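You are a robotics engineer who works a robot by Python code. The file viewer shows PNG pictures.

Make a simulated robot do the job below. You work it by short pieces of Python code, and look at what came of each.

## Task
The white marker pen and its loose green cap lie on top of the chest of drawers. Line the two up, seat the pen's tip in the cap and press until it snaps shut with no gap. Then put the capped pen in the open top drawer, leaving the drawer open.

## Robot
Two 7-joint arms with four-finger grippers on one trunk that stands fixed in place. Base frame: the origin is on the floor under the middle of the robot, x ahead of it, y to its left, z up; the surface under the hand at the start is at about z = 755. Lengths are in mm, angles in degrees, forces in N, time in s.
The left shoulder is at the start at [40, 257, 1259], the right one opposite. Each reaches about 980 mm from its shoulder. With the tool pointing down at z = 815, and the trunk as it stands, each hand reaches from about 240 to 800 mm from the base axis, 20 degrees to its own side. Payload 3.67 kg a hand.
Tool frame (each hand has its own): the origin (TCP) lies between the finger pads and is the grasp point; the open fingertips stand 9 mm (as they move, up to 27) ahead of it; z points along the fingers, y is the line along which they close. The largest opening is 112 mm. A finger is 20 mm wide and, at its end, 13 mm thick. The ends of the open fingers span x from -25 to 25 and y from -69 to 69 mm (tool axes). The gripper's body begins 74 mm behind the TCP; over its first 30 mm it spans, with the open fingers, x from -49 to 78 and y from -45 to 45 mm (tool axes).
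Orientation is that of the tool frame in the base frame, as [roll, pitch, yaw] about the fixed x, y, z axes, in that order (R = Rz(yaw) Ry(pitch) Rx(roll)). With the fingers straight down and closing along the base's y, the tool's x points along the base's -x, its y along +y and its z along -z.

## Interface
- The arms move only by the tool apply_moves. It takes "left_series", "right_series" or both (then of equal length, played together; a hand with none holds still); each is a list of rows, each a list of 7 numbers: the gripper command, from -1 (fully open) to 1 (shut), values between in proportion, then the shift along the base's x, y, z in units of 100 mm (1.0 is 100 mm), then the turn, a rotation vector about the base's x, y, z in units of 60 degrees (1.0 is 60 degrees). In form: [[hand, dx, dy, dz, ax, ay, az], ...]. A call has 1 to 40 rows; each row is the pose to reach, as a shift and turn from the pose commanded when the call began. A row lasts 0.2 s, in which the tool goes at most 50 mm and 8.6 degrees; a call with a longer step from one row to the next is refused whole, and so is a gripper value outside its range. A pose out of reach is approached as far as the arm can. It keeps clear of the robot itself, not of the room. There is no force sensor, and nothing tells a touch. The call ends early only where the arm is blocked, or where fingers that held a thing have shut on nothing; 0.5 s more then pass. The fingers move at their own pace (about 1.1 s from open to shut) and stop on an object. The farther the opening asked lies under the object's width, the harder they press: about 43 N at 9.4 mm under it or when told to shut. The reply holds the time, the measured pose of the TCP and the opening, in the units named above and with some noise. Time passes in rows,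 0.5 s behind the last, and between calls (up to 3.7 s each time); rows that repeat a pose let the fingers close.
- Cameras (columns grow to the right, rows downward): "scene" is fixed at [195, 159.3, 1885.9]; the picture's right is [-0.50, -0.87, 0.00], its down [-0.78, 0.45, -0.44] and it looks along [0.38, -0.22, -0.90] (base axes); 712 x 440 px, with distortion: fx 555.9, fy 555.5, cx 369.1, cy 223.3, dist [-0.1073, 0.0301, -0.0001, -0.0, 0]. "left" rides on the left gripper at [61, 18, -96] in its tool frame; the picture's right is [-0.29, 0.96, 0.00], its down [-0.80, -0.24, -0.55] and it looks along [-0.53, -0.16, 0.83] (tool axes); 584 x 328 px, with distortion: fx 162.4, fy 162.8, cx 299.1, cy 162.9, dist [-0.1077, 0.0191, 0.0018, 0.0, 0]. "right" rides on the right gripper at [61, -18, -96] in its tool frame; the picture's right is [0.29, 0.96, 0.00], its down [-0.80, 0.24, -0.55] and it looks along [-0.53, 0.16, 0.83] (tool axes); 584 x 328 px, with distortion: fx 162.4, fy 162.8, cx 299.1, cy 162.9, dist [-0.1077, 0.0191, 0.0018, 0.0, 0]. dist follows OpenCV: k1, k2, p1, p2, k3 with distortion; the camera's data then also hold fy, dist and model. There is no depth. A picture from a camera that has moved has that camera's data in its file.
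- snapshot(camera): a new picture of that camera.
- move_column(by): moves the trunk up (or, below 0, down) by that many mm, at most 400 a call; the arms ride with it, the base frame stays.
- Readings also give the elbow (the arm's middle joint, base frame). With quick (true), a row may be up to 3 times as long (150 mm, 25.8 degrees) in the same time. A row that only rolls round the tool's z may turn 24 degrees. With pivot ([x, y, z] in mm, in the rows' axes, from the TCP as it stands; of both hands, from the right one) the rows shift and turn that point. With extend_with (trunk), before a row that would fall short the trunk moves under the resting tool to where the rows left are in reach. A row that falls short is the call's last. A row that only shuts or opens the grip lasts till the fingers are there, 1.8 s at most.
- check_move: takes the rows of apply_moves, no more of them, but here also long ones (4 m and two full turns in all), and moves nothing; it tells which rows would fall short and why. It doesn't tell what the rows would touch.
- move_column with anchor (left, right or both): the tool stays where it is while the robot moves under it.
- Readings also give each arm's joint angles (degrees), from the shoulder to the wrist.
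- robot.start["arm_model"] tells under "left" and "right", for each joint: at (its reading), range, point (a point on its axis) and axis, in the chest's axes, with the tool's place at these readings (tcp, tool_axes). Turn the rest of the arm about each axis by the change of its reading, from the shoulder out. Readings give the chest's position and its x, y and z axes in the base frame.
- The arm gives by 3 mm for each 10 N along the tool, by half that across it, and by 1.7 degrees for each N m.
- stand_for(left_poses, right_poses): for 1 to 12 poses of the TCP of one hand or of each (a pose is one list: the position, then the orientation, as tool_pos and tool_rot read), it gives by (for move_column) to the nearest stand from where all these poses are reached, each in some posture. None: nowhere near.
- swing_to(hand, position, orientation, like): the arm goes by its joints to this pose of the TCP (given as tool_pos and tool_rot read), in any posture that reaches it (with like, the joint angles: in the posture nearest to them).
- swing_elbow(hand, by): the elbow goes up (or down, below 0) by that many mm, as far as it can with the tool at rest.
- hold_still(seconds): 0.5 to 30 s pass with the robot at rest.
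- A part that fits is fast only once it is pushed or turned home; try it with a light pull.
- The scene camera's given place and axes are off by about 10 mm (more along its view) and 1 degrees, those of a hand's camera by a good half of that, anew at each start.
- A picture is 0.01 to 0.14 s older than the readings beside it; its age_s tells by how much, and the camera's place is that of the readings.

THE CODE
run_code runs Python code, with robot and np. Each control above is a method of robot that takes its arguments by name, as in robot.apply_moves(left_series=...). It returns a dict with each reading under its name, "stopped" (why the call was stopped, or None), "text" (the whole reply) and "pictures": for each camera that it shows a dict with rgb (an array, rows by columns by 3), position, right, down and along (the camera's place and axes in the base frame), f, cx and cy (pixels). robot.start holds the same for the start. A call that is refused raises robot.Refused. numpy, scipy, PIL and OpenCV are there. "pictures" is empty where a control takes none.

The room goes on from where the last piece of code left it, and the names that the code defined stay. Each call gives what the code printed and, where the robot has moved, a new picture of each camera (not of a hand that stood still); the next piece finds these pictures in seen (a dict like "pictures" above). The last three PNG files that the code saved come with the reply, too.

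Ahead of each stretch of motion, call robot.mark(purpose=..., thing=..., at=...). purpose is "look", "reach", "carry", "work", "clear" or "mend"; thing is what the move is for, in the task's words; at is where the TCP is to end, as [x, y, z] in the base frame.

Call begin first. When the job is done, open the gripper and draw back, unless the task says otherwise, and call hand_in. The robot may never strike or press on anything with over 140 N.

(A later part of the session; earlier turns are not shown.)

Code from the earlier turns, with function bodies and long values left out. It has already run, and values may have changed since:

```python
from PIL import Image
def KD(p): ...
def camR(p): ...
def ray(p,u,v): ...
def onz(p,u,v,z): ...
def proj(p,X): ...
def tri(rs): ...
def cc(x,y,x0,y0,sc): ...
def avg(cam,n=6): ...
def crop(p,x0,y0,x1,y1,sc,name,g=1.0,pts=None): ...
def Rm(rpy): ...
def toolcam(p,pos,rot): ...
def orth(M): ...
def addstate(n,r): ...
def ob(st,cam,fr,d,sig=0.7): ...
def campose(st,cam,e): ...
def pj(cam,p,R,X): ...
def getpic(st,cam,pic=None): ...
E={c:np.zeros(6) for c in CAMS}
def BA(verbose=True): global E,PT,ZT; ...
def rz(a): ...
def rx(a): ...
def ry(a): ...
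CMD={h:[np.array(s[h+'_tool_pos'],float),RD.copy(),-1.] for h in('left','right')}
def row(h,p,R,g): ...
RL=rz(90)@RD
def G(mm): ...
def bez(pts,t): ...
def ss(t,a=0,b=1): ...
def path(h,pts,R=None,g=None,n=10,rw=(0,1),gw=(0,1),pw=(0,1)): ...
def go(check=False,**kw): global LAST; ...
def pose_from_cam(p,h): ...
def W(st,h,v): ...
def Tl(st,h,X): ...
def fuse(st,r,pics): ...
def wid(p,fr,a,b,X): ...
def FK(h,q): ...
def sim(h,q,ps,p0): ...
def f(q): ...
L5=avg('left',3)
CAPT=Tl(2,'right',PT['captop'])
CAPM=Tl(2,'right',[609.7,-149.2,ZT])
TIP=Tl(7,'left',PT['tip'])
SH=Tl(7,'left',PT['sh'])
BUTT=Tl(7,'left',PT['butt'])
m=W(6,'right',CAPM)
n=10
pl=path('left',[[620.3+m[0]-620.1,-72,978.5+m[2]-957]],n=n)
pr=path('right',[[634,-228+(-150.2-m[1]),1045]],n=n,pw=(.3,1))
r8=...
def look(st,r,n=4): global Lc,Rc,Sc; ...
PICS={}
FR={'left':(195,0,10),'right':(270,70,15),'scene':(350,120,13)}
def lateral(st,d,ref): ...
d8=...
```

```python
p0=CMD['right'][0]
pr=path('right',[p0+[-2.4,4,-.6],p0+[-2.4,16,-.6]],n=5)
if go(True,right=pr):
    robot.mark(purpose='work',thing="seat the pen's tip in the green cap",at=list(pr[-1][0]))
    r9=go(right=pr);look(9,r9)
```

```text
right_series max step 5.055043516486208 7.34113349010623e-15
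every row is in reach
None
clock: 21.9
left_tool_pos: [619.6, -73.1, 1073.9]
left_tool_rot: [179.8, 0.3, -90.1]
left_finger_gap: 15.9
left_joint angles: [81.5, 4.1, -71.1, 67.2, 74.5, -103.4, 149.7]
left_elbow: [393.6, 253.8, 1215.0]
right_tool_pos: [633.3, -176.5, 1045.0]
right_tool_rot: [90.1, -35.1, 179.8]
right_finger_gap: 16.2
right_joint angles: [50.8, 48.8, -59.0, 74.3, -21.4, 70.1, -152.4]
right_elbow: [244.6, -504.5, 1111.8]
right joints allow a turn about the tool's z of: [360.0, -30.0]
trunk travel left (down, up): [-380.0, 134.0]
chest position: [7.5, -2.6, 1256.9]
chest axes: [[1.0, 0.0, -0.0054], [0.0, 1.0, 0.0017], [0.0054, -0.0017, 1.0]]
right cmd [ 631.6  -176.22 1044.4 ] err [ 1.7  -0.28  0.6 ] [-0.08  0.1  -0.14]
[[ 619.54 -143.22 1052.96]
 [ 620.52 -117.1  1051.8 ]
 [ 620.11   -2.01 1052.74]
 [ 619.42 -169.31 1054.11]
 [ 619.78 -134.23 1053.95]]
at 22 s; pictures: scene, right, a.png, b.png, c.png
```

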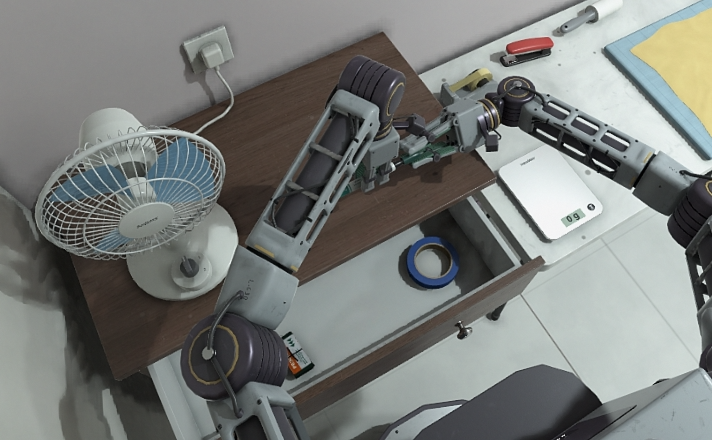

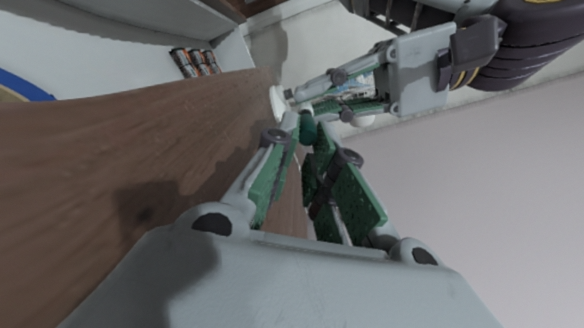

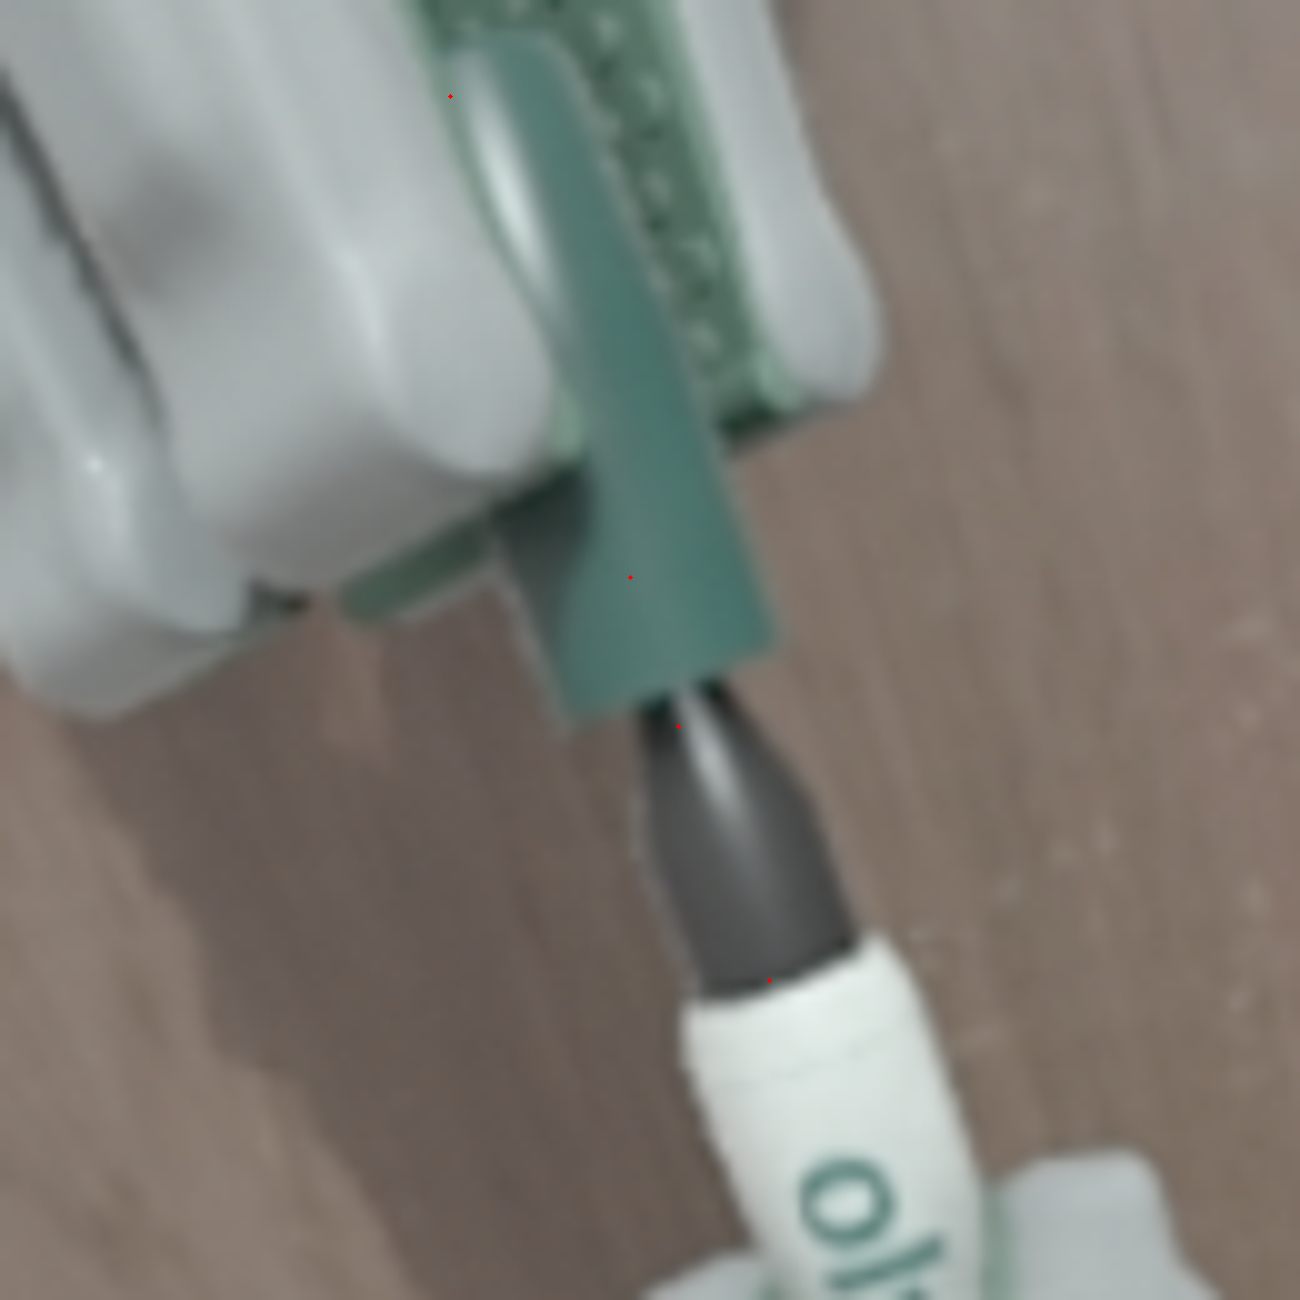

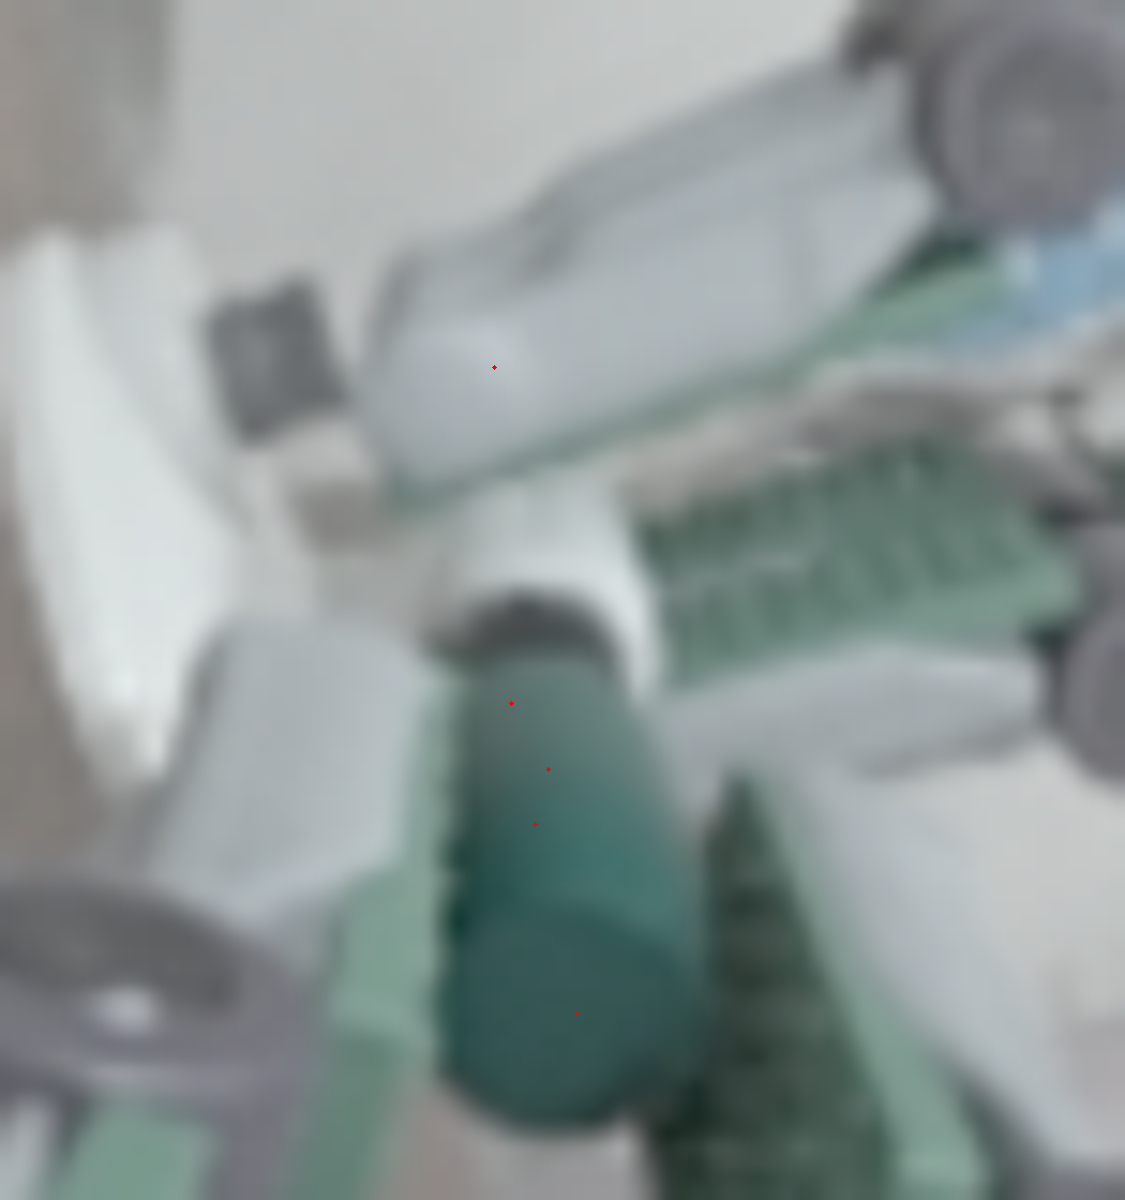

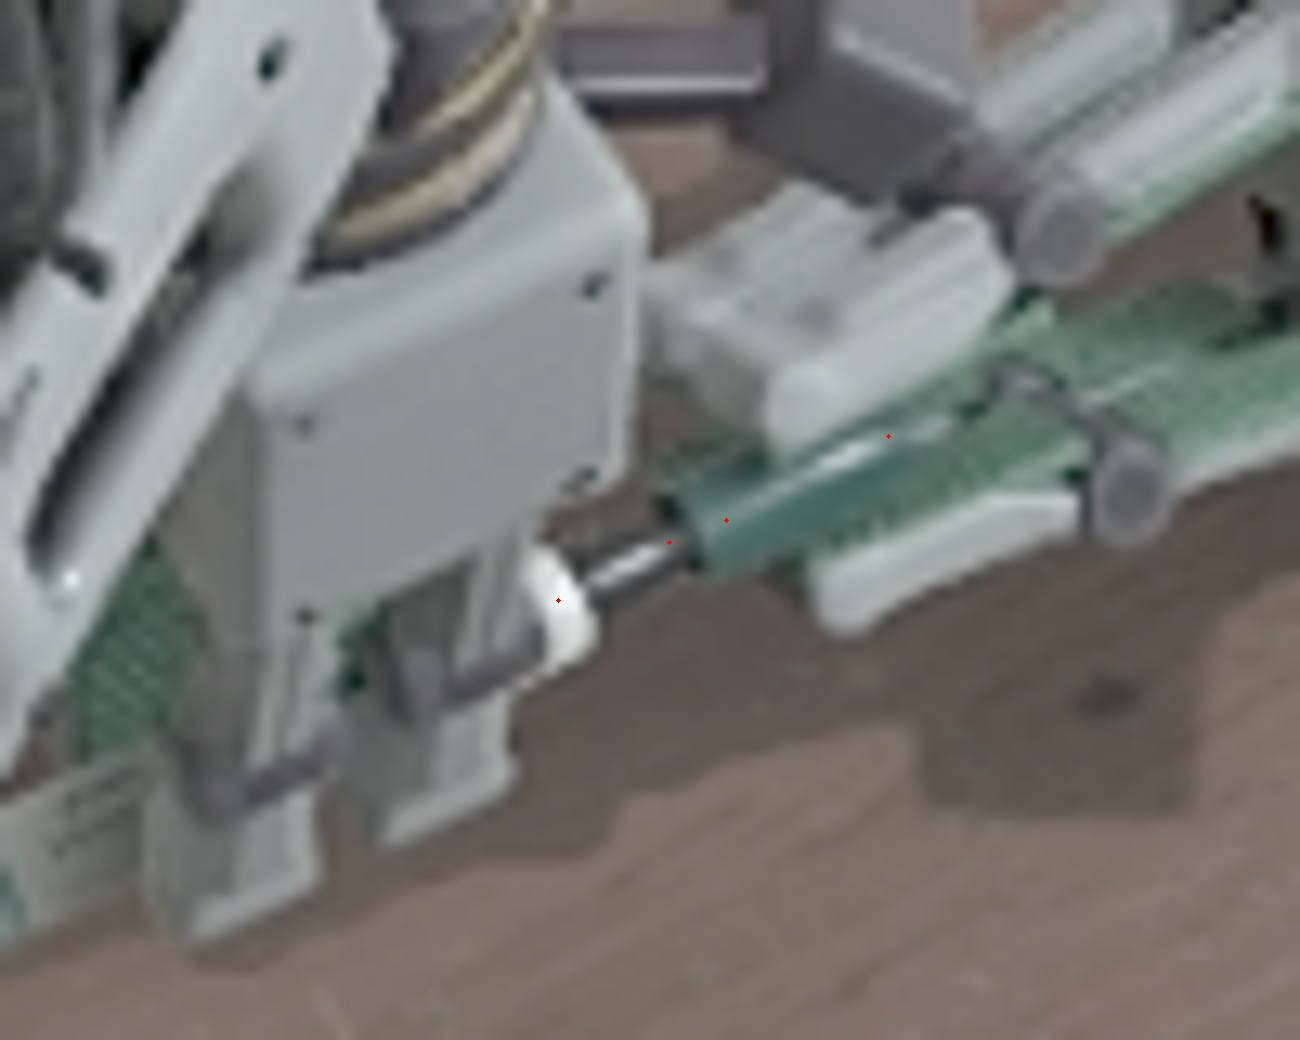

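```python
p0=CMD['right'][0];q0_=CMD['left'][0]
pr=path('right',[p0+[-.3,22,0]],n=10);pl=path('left',[q0_+[0,-6,0]],n=10)
if go(True,right=pr,left=pl):
    robot.mark(purpose='work',thing="press the green cap onto the marker pen",at=list(pr[-1][0]))
    r10=go(right=pr,left=pl);look(10,r10)
```

```text
right_series max step 3.256302713200971 0.0
left_series max step 0.8880000000000055 6.36110936292703e-15
every row is in reach
None
clock: 24.0
left_tool_pos: [621.1, -74.9, 1074.8]
left_tool_rot: [179.7, 0.7, -90.0]
left_finger_gap: 15.9
left_joint angles: [81.6, 3.5, -71.1, 66.2, 74.3, -103.5, 149.5]
left_elbow: [389.7, 247.7, 1215.4]
right_tool_pos: [634.7, -159.2, 1045.7]
right_tool_rot: [89.9, -35.3, 179.9]
right_finger_gap: 16.2
right_joint angles: [50.5, 47.7, -58.9, 75.1, -22.0, 68.2, -152.1]
right_elbow: [251.0, -496.8, 1107.2]
left joints allow a turn about the tool's z of: [320.0, -20.0]
right joints allow a turn about the tool's z of: [360.0, -30.0]
trunk travel left (down, up): [-380.0, 134.0]
chest position: [7.5, -2.7, 1256.9]
chest axes: [[1.0, 0.0, -0.0054], [0.0, 1.0, 0.0018], [0.0054, -0.0018, 1.0]]
right cmd [ 631.3  -154.22 1044.4 ] err [ 3.4  -4.98  1.3 ] [ 0.08  0.3  -0.16]
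left cmd [ 620.86  -78.   1075.62] err [ 0.24  3.1  -0.82] [0.7 0.3 0. ]
[[ 621.01 -145.3  1052.88]
 [ 621.93 -119.17 1051.84]
 [ 621.24   -4.09 1053.36]
 [ 620.57 -152.85 1054.31]
 [ 621.02 -117.77 1054.29]]
at 24 s; pictures: scene, right, a.png, b.png, c.png
```

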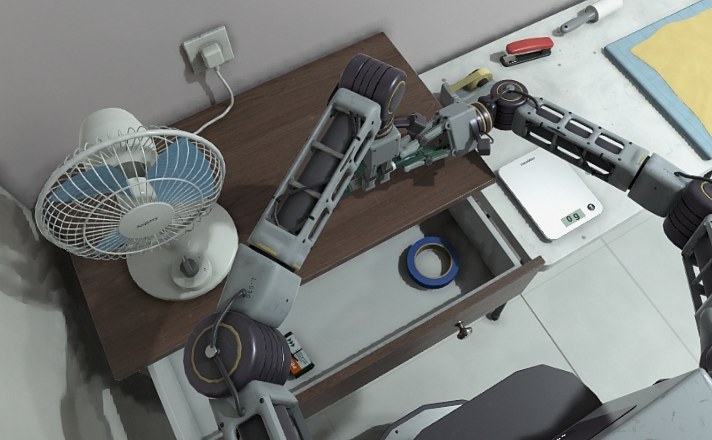

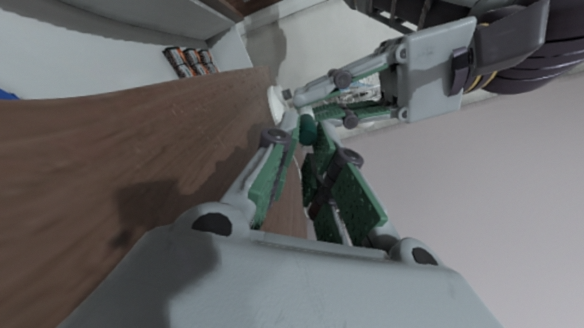

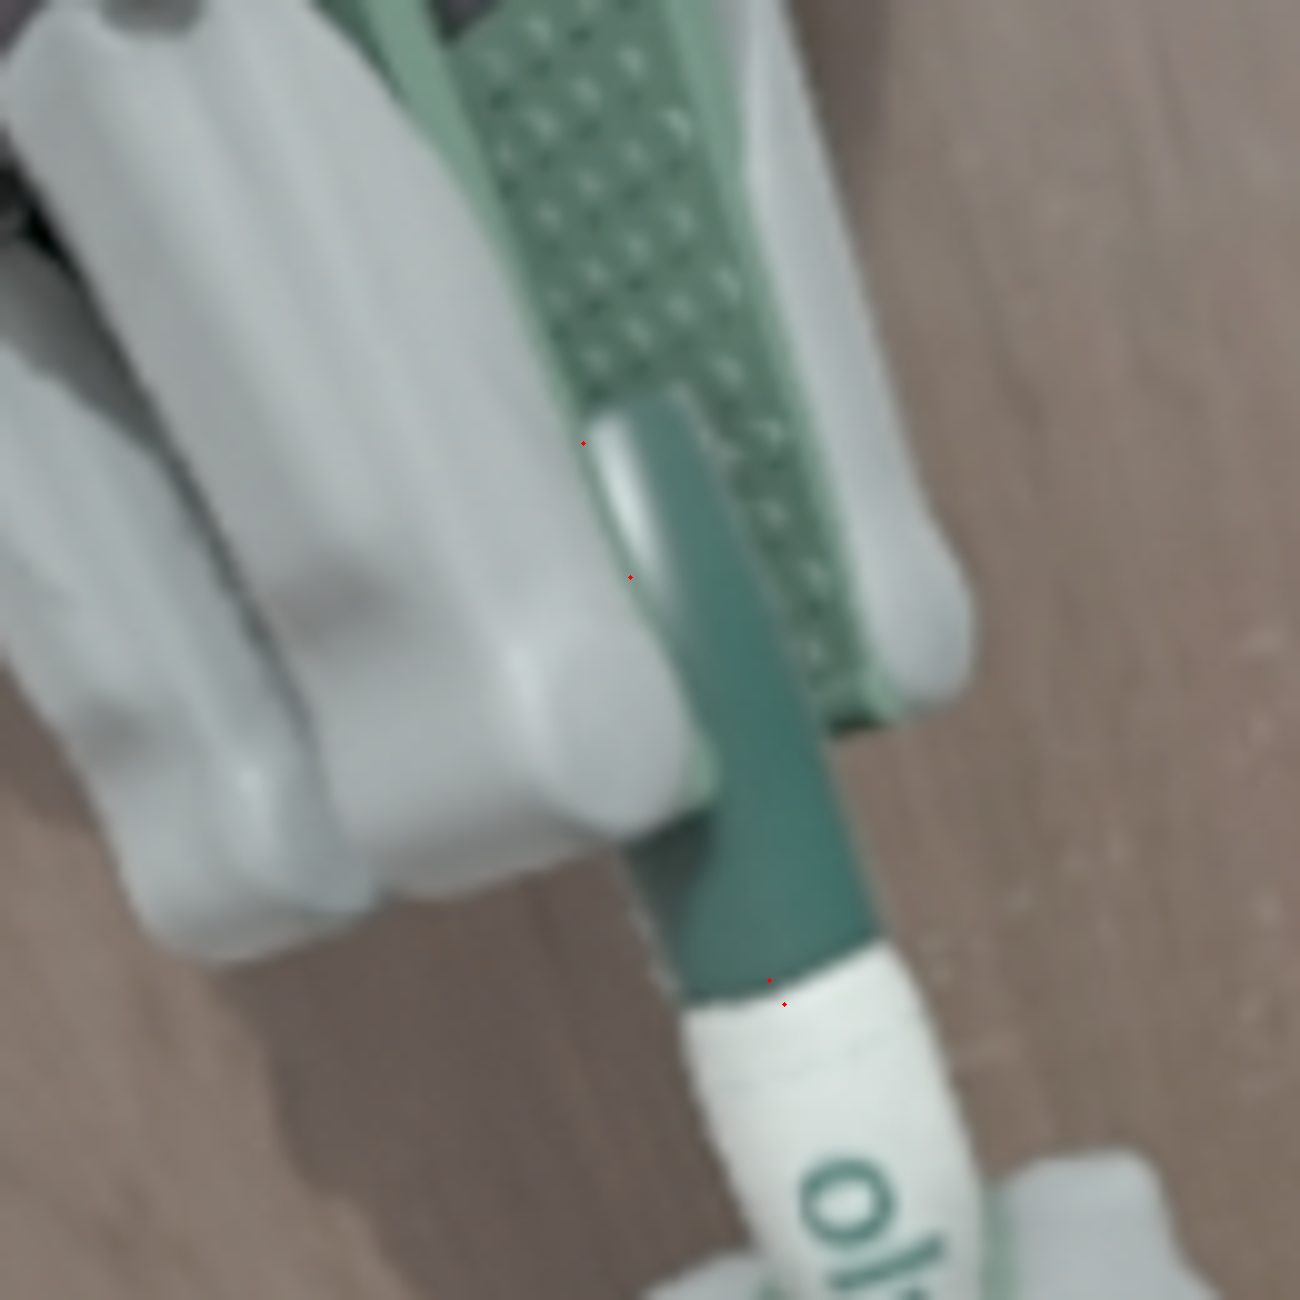

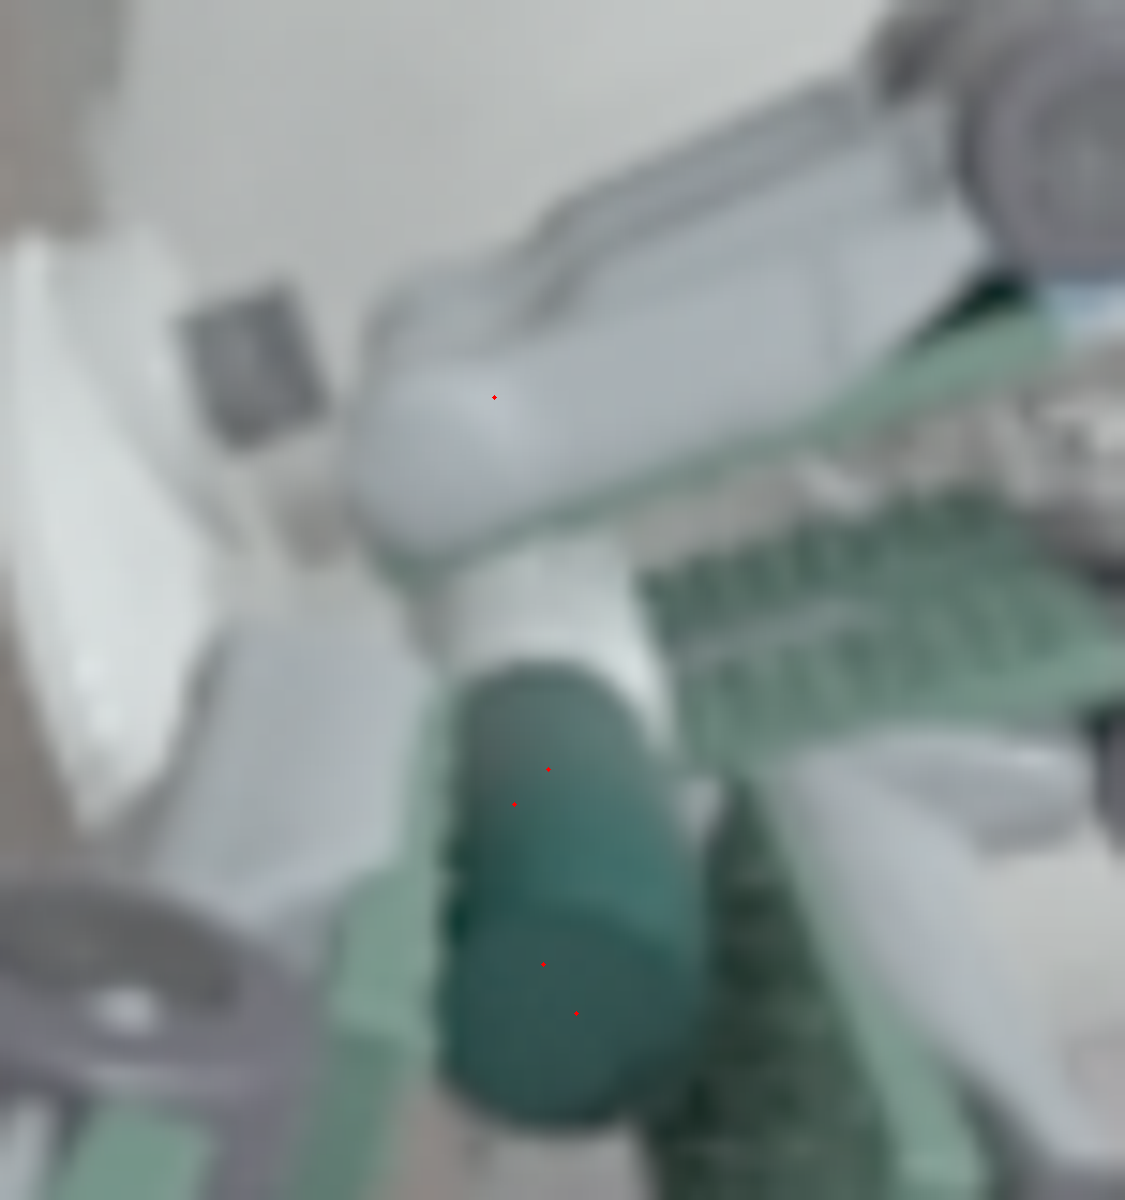

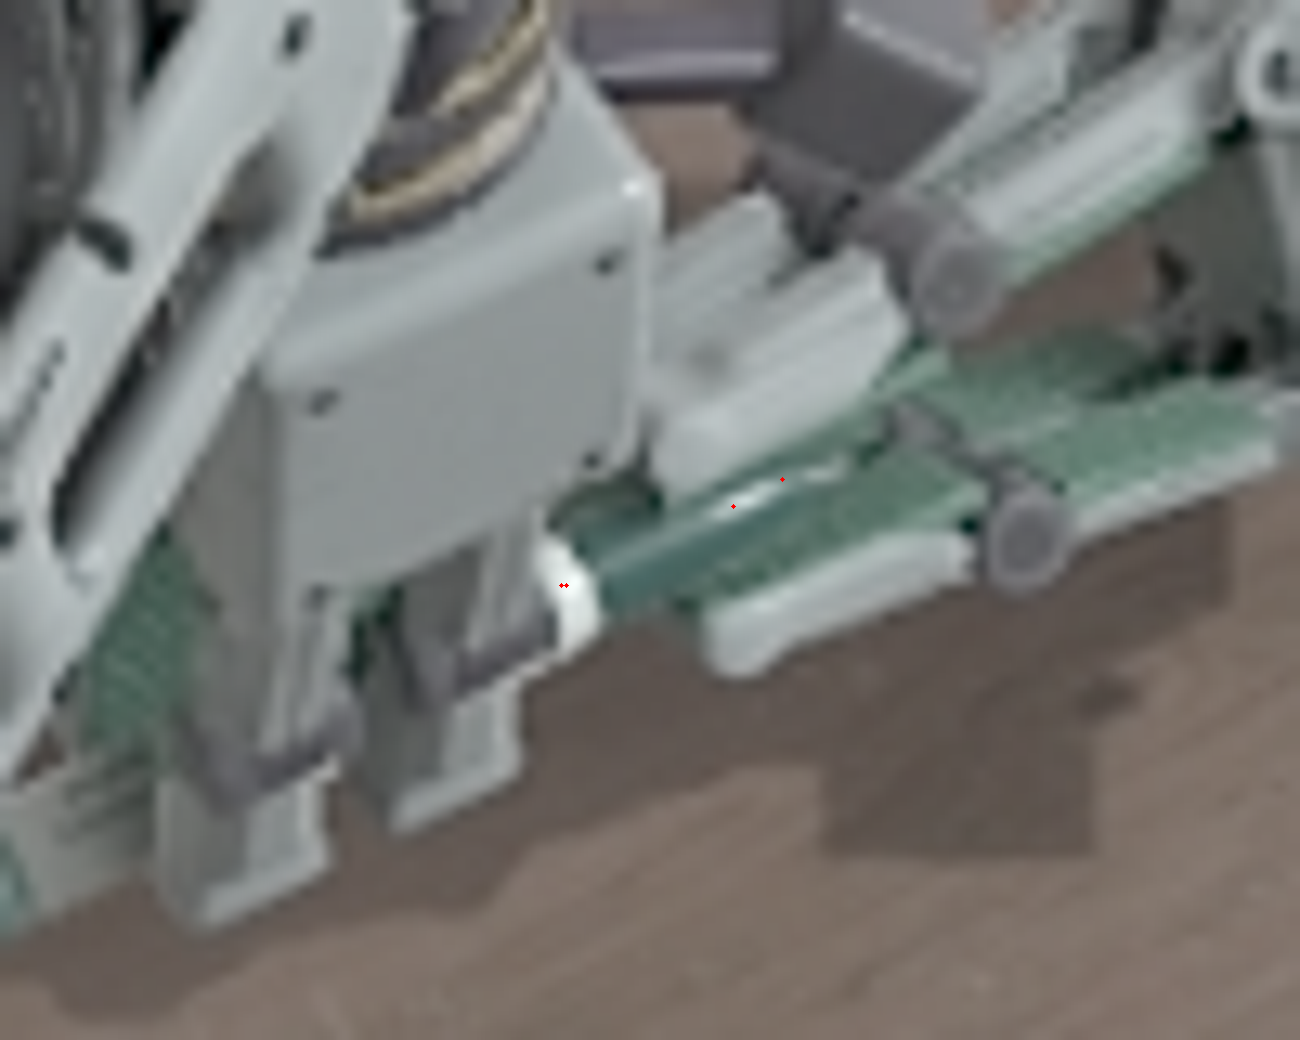

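```python
p0=CMD['right'][0];q0_=CMD['left'][0]
pr=path('right',[p0+[0,-8.5,0]],n=6);pl=path('left',[q0_+[0,4,0]],n=6)
robot.mark(purpose='work',thing="light pull on the green cap to check that it holds",at=list(pr[-1][0]))
r11=go(right=pr,left=pl);look(11,r11)
ims=[]
for st in(9,10,11):
    crop(PICS[st][0],255,80,295,115,14,'t.png',.8);ims.append(np.array(Image.open('t.png')))
import os;os.remove('t.png')
Image.fromarray(np.hstack(ims)).save('c.png')
```

```text
None
clock: 25.5
left_tool_pos: [619.9, -76.0, 1074.4]
left_tool_rot: [179.7, 0.1, -90.3]
left_finger_gap: 15.9
left_joint angles: [81.5, 3.5, -70.9, 66.5, 74.4, -103.3, 149.5]
left_elbow: [392.3, 251.1, 1213.6]
right_tool_pos: [632.1, -160.6, 1046.9]
right_tool_rot: [90.0, -35.3, 179.8]
right_finger_gap: 16.2
right_joint angles: [50.5, 48.0, -58.7, 75.4, -22.0, 68.3, -151.9]
right_elbow: [248.2, -500.7, 1107.8]
left joints allow a turn about the tool's z of: [320.0, -20.0]
right joints allow a turn about the tool's z of: [360.0, -30.0]
trunk travel left (down, up): [-380.0, 134.0]
chest position: [7.5, -2.6, 1256.9]
chest axes: [[1.0, 0.0, -0.0054], [0.0, 1.0, 0.0017], [0.0054, -0.0017, 1.0]]
right cmd [ 631.3  -162.72 1044.4 ] err [0.8  2.12 2.5 ] [ 0.   0.3 -0.2]
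left cmd [ 620.86  -74.   1075.62] err [-0.96 -2.   -1.22] [ 0.1  0.3 -0.3]
[[ 619.82 -146.48 1054.09]
 [ 620.85 -120.37 1052.81]
 [ 620.66   -5.27 1053.24]
 [ 618.77 -154.6  1056.25]
 [ 619.2  -119.52 1056.17]]
at 26 s; pictures: scene, a.png, b.png, c.png
```

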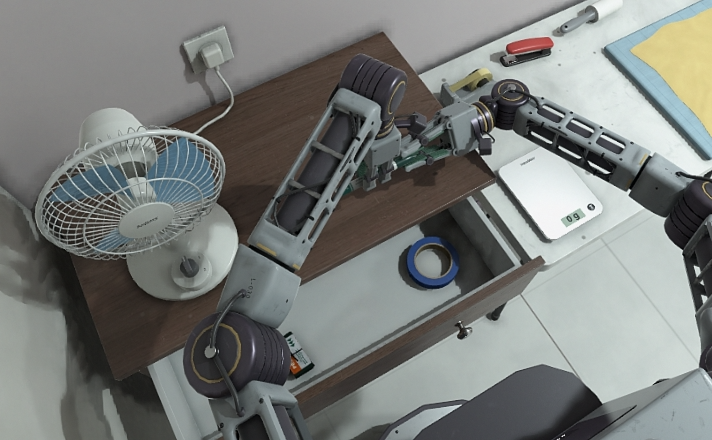

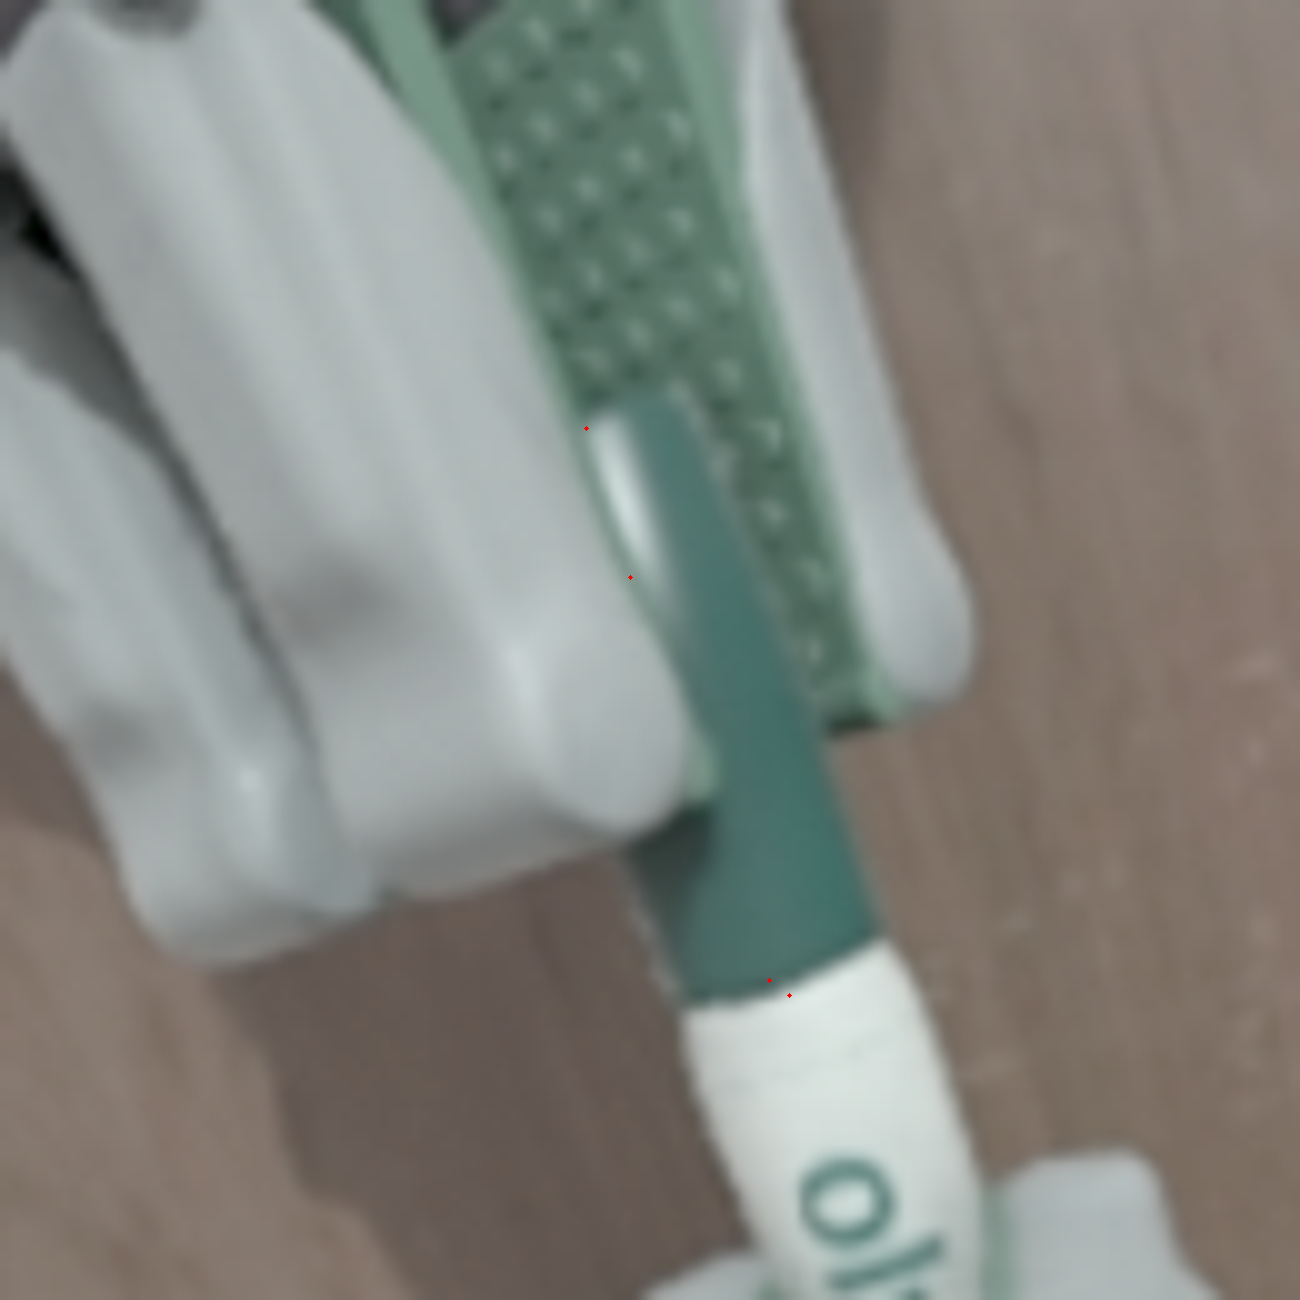

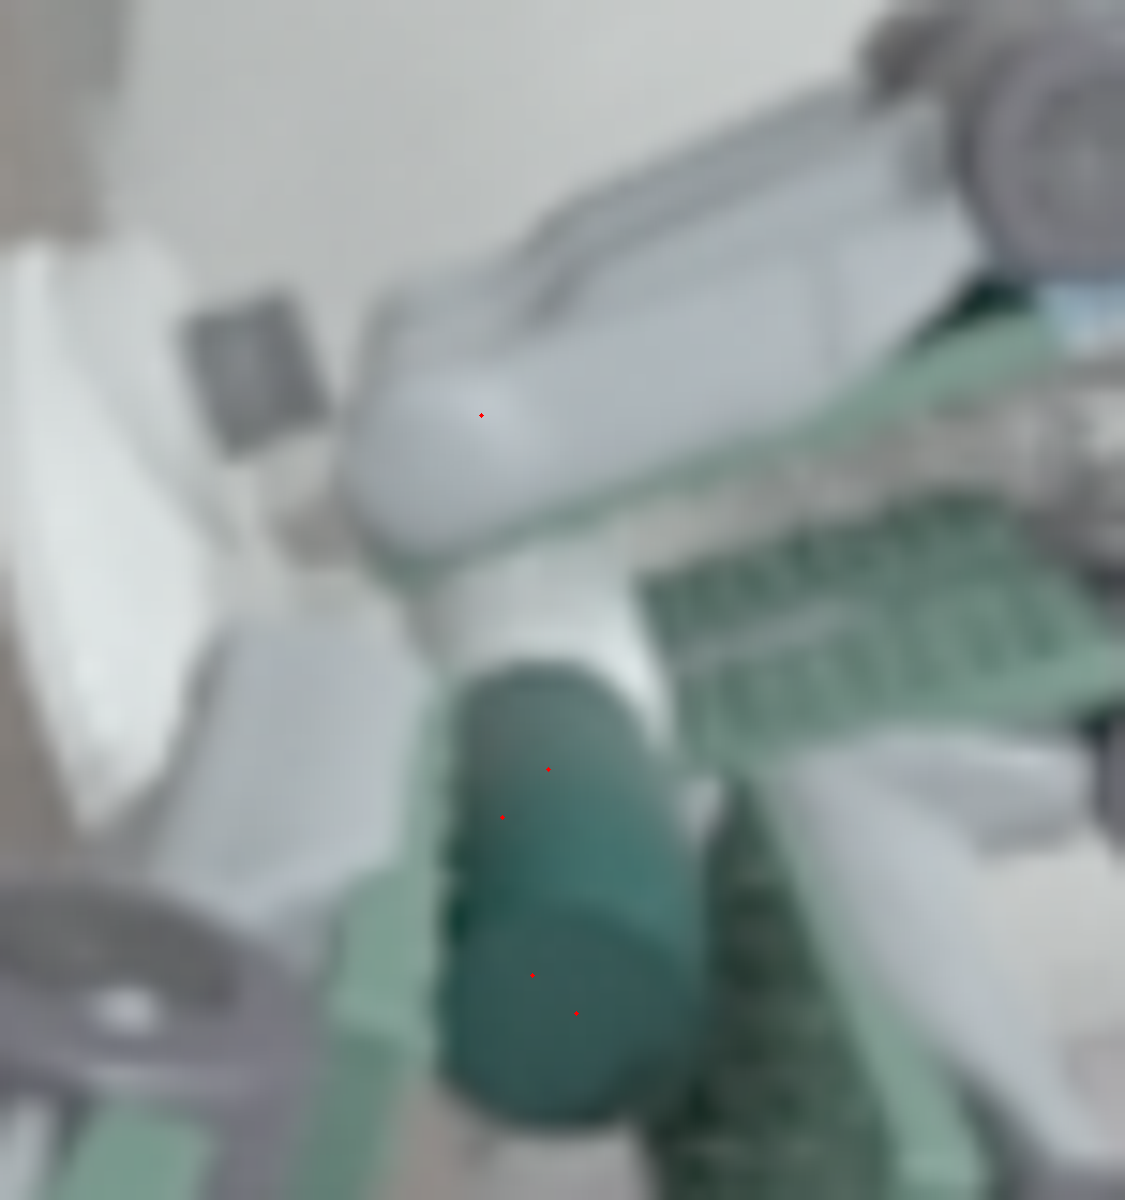

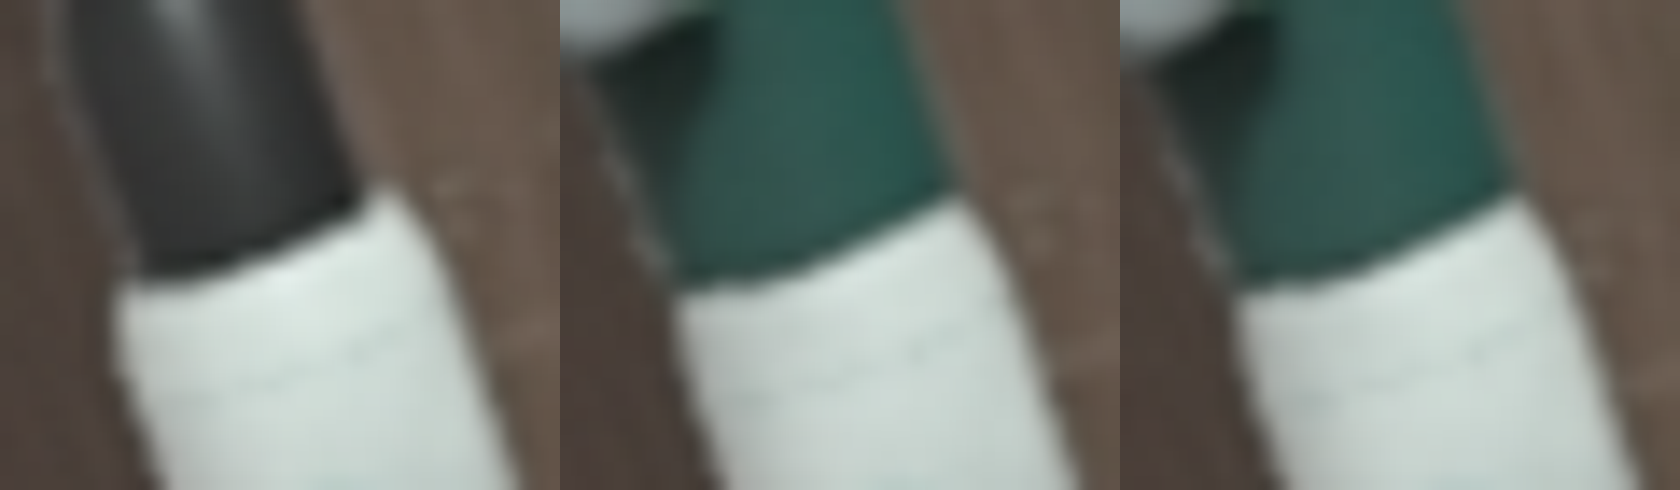

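```python
L0=getpic(0,'left');R0=getpic(0,'right');S0=getpic(0,'scene');L5c=getpic(5,'left')
print('floor corner R',tri([ray(L0,*cc(338,308,0,0,3.5)),ray(R0,*cc(511,180,200,10,4))]))
print('floor corner L',tri([ray(L5c,459,54),ray(R0,*cc(1098,440,200,10,4))]))
print('box top corner L',tri([ray(L5c,556,33),ray(R0,*cc(1243,482,200,10,4))]))
crop(L5,300,0,584,170,5,'a.png',.7)
n=22
pl=path('left',[[590,-10,1085],[465,35,1075],[471,35,1000],[471,35,885]],n=n,pw=(.08,1))
g0=CMD['right'][2];CMD['right'][2]=G(50)
pr=path('right',[[631,-240,1044],[620,-290,1070]],g=G(50),n=n,pw=(0,.5));CMD['right'][2]=g0
pl=[tuple(CMD['left'])]*2+pl;pr=[(CMD['right'][0],CMD['right'][1],G(50))]*2+pr
ext=[(np.array([471,35,z]),RL,1.) for z in(840,790)]
for x,q in zip(sim('left',r11['left_joint angles'],pl+ext,np.array(r11['left_tool_pos'])),pl+ext):print(q[0].round(),x[0][5:].round(1),x[1].round(),x[2].round())
go(True,left=pl+ext,right=pr+pr[-1:]*2)
```

```text
floor corner R (array([ 395.36, -245.67,  778.73]), [0.3, 0.3])
floor corner L (array([397.67, 415.11, 771.77]), [1.7, 1.7])
box top corner L (array([391.51, 399.67, 909.55]), [2.7, 2.7])
[ 621.  -74. 1076.] [-103.4  149.5] [ 391.  250. 1218.] 261.0
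[ 621.  -74. 1076.] [-103.4  149.5] [ 391.  250. 1218.] 261.0
[ 621.  -74. 1076.] [-103.4  149.5] [ 391.  250. 1218.] 261.0
[ 621.  -74. 1076.] [-103.4  149.6] [ 391.  250. 1218.] 261.0
[ 619.  -71. 1076.] [-103.6  149.8] [ 391.  253. 1218.] 265.0
[ 616.  -65. 1077.] [-103.9  150.3] [ 391.  260. 1216.] 272.0
[ 610.  -57. 1078.] [-104.4  151.2] [ 390.  271. 1213.] 284.0
[ 601.  -47. 1078.] [-105.   152.5] [ 389.  286. 1209.] 299.0
[ 589.  -35. 1078.] [-105.7  154.1] [ 387.  302. 1205.] 317.0
[ 573.  -23. 1076.] [-106.2  156. ] [ 383.  319. 1199.] 335.0
[ 556.  -11. 1073.] [-106.6  158. ] [ 378.  337. 1192.] 353.0
[ 539.    0. 1066.] [-106.8  159.9] [ 372.  353. 1185.] 370.0
[ 521.   10. 1057.] [-106.6  161.7] [ 366.  368. 1177.] 385.0
[ 506.   18. 1045.] [-106.   163.1] [ 359.  381. 1169.] 397.0
[ 494.   24. 1030.] [-105.   164.1] [ 352.  391. 1161.] 406.0
[ 484.   29. 1012.] [-103.7  164.6] [ 346.  399. 1153.] 413.0
[478.  32. 992.] [-102.1  164.8] [ 340.  405. 1144.] 417.0
[474.  33. 971.] [-100.3  164.6] [ 335.  409. 1136.] 419.0
[472.  34. 949.] [-98.5 164.3] [ 330.  411. 1128.] 419.0
[471.  35. 929.] [-96.8 163.8] [ 327.  411. 1121.] 419.0
[471.  35. 911.] [-95.2 163.4] [ 324.  411. 1115.] 417.0
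[471.  35. 897.] [-93.9 163. ] [ 321.  411. 1110.] 416.0
[471.  35. 888.] [-93.1 162.8] [ 320.  411. 1107.] 415.0
[471.  35. 885.] [-92.8 162.7] [ 319.  411. 1106.] 415.0
[471  35 840] [-88.8 161.5] [ 313.  407. 1091.] 410.0
[471  35 790] [-84.1 160.1] [ 306.  400. 1075.] 402.0
left_series max step 50.0 7.016709298534879e-15
right_series max step 17.89633793102579 0.0
every row is in reach
at 26 s; pictures: scene, a.png
```

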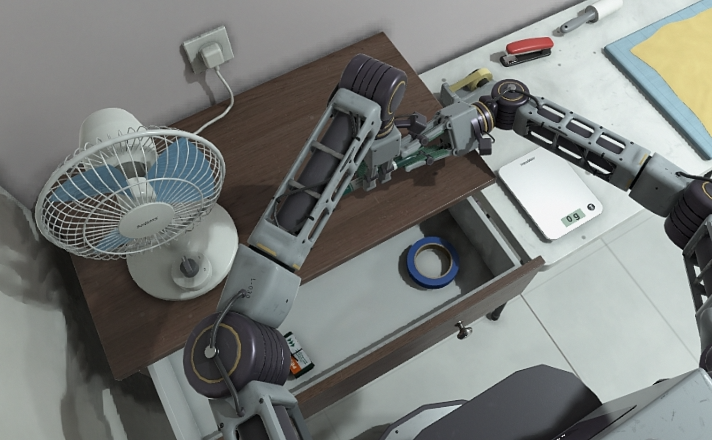

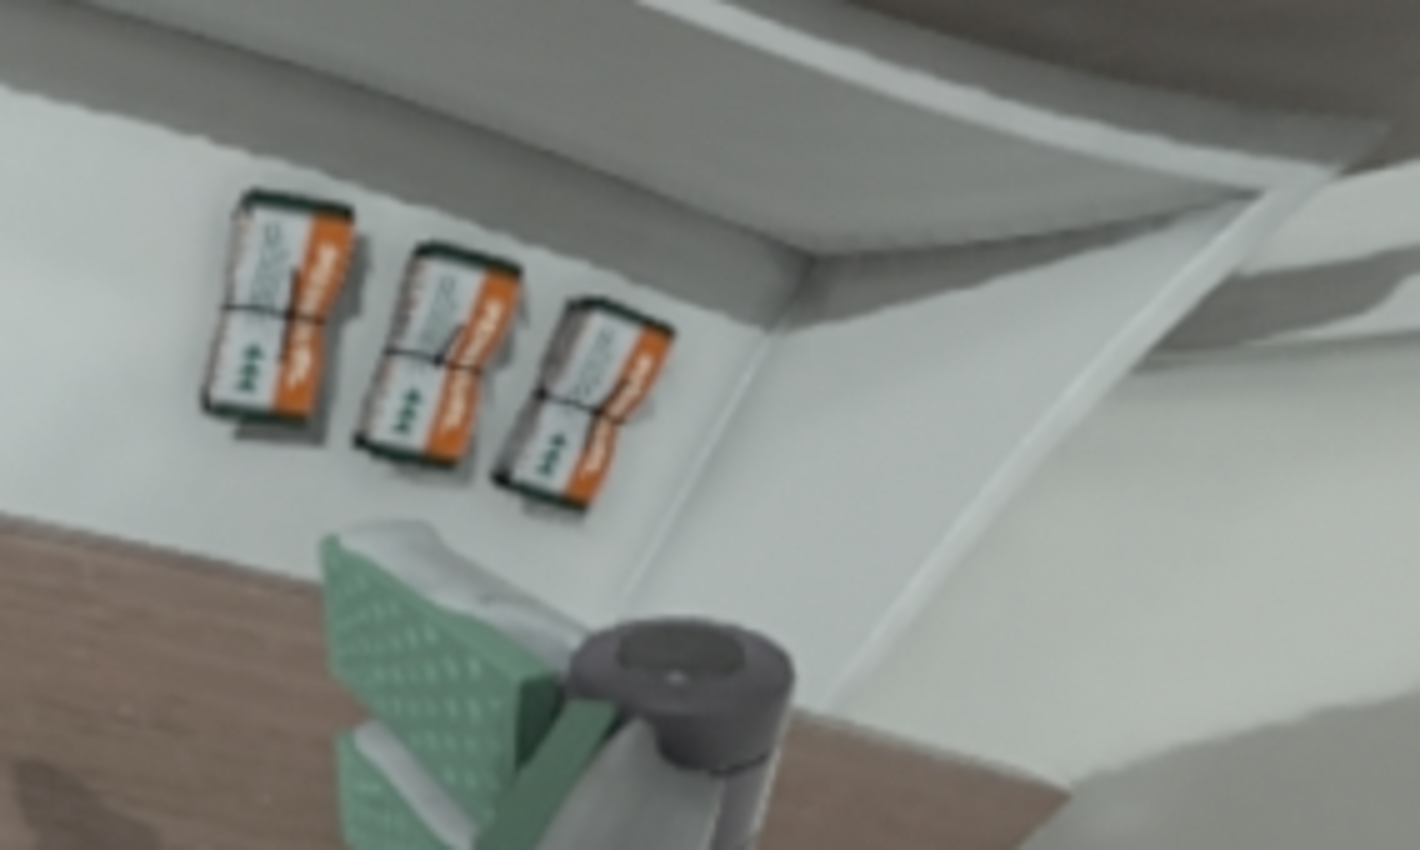

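```python
g0=CMD['right'][2];CMD['right'][2]=G(50)
pr=[tuple(CMD['right'])]*2+path('right',[[631,-230,1044],[622,-280,1065]],n=7);CMD['right'][2]=g0
robot.mark(purpose='clear',thing='green cap',at=[622,-280,1065])
r12=go(right=pr)
L12=avg('left',4);crop(L12,195,0,325,130,8,'a.png',.6)
a=PICS[11][0]['rgb'][86:106,268:282];b=L12['rgb'][86:106,268:282];c=np.corrcoef(a.ravel(),b.ravel())[0,1];print('seam match',c)
pl=path('left',[[590,-15,1085],[465,30,1075],[471,30,1000],[471,30,870]],n=18)
if r12['stopped'] is None and c>.97 and go(True,left=pl):
    robot.mark(purpose='carry',thing='capped marker pen into the open top drawer',at=[471,30,802])
    r13=go(left=pl)
    L13=avg('left',4);R13=avg('right',4);S13=avg('scene',4);fuse(13,r13,dict(left=L13,right=R13))
    crop(L13,0,0,584,328,2.5,'b.png',.7);crop(S13,200,170,560,440,4,'c.png',.7)
```

```text
None
clock: 28.1
left_tool_pos: [621.3, -75.5, 1074.8]
left_tool_rot: [179.9, -0.1, -89.7]
left_finger_gap: 15.9
left_joint angles: [81.9, 4.0, -71.5, 66.8, 75.1, -102.7, 149.9]
left_elbow: [389.5, 248.9, 1220.9]
right_tool_pos: [622.4, -279.7, 1066.2]
right_tool_rot: [90.0, -35.4, 179.8]
right_finger_gap: 49.7
right_joint angles: [51.4, 56.1, -57.6, 70.3, -17.7, 80.3, -152.8]
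right_elbow: [222.5, -534.2, 1134.6]
right joints allow a turn about the tool's z of: [350.0, -20.0]
trunk travel left (down, up): [-380.0, 134.0]
chest position: [7.2, -3.2, 1256.9]
chest axes: [[1.0, 0.0001, -0.0052], [-0.0001, 1.0, 0.0022], [0.0052, -0.0022, 1.0]]
right cmd [ 622. -280. 1065.] err [0.4 0.3 1.2] [ 0.   0.4 -0.2]
seam match 0.9992090795925832
left_series max step 26.341625061130646 6.36110936292703e-15
every row is in reach
None
clock: 32.6
left_tool_pos: [471.6, 30.7, 870.8]
left_tool_rot: [179.9, -0.1, -89.7]
left_finger_gap: 15.9
left_joint angles: [60.1, 30.2, -80.3, 105.4, 63.7, -90.7, 162.9]
left_elbow: [319.7, 405.9, 1101.3]
right_tool_pos: [623.5, -279.2, 1066.6]
right_tool_rot: [89.9, -35.4, 179.9]
right_finger_gap: 49.7
right_joint angles: [51.6, 55.8, -57.6, 69.8, -17.8, 80.7, -152.8]
right_elbow: [222.5, -529.4, 1134.0]
left joints allow a turn about the tool's z of: [340.0, -10.0]
trunk travel left (down, up): [-380.0, 134.0]
chest position: [6.8, -2.0, 1256.8]
chest axes: [[1.0, 0.0, -0.0047], [0.0, 1.0, 0.0014], [0.0047, -0.0014, 1.0]]
left cmd [471.  30. 870.] err [0.6 0.7 0.8] [-0.1  0.1  0.3]
at 33 s; pictures: scene, right, left, a.png, b.png, c.png
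```

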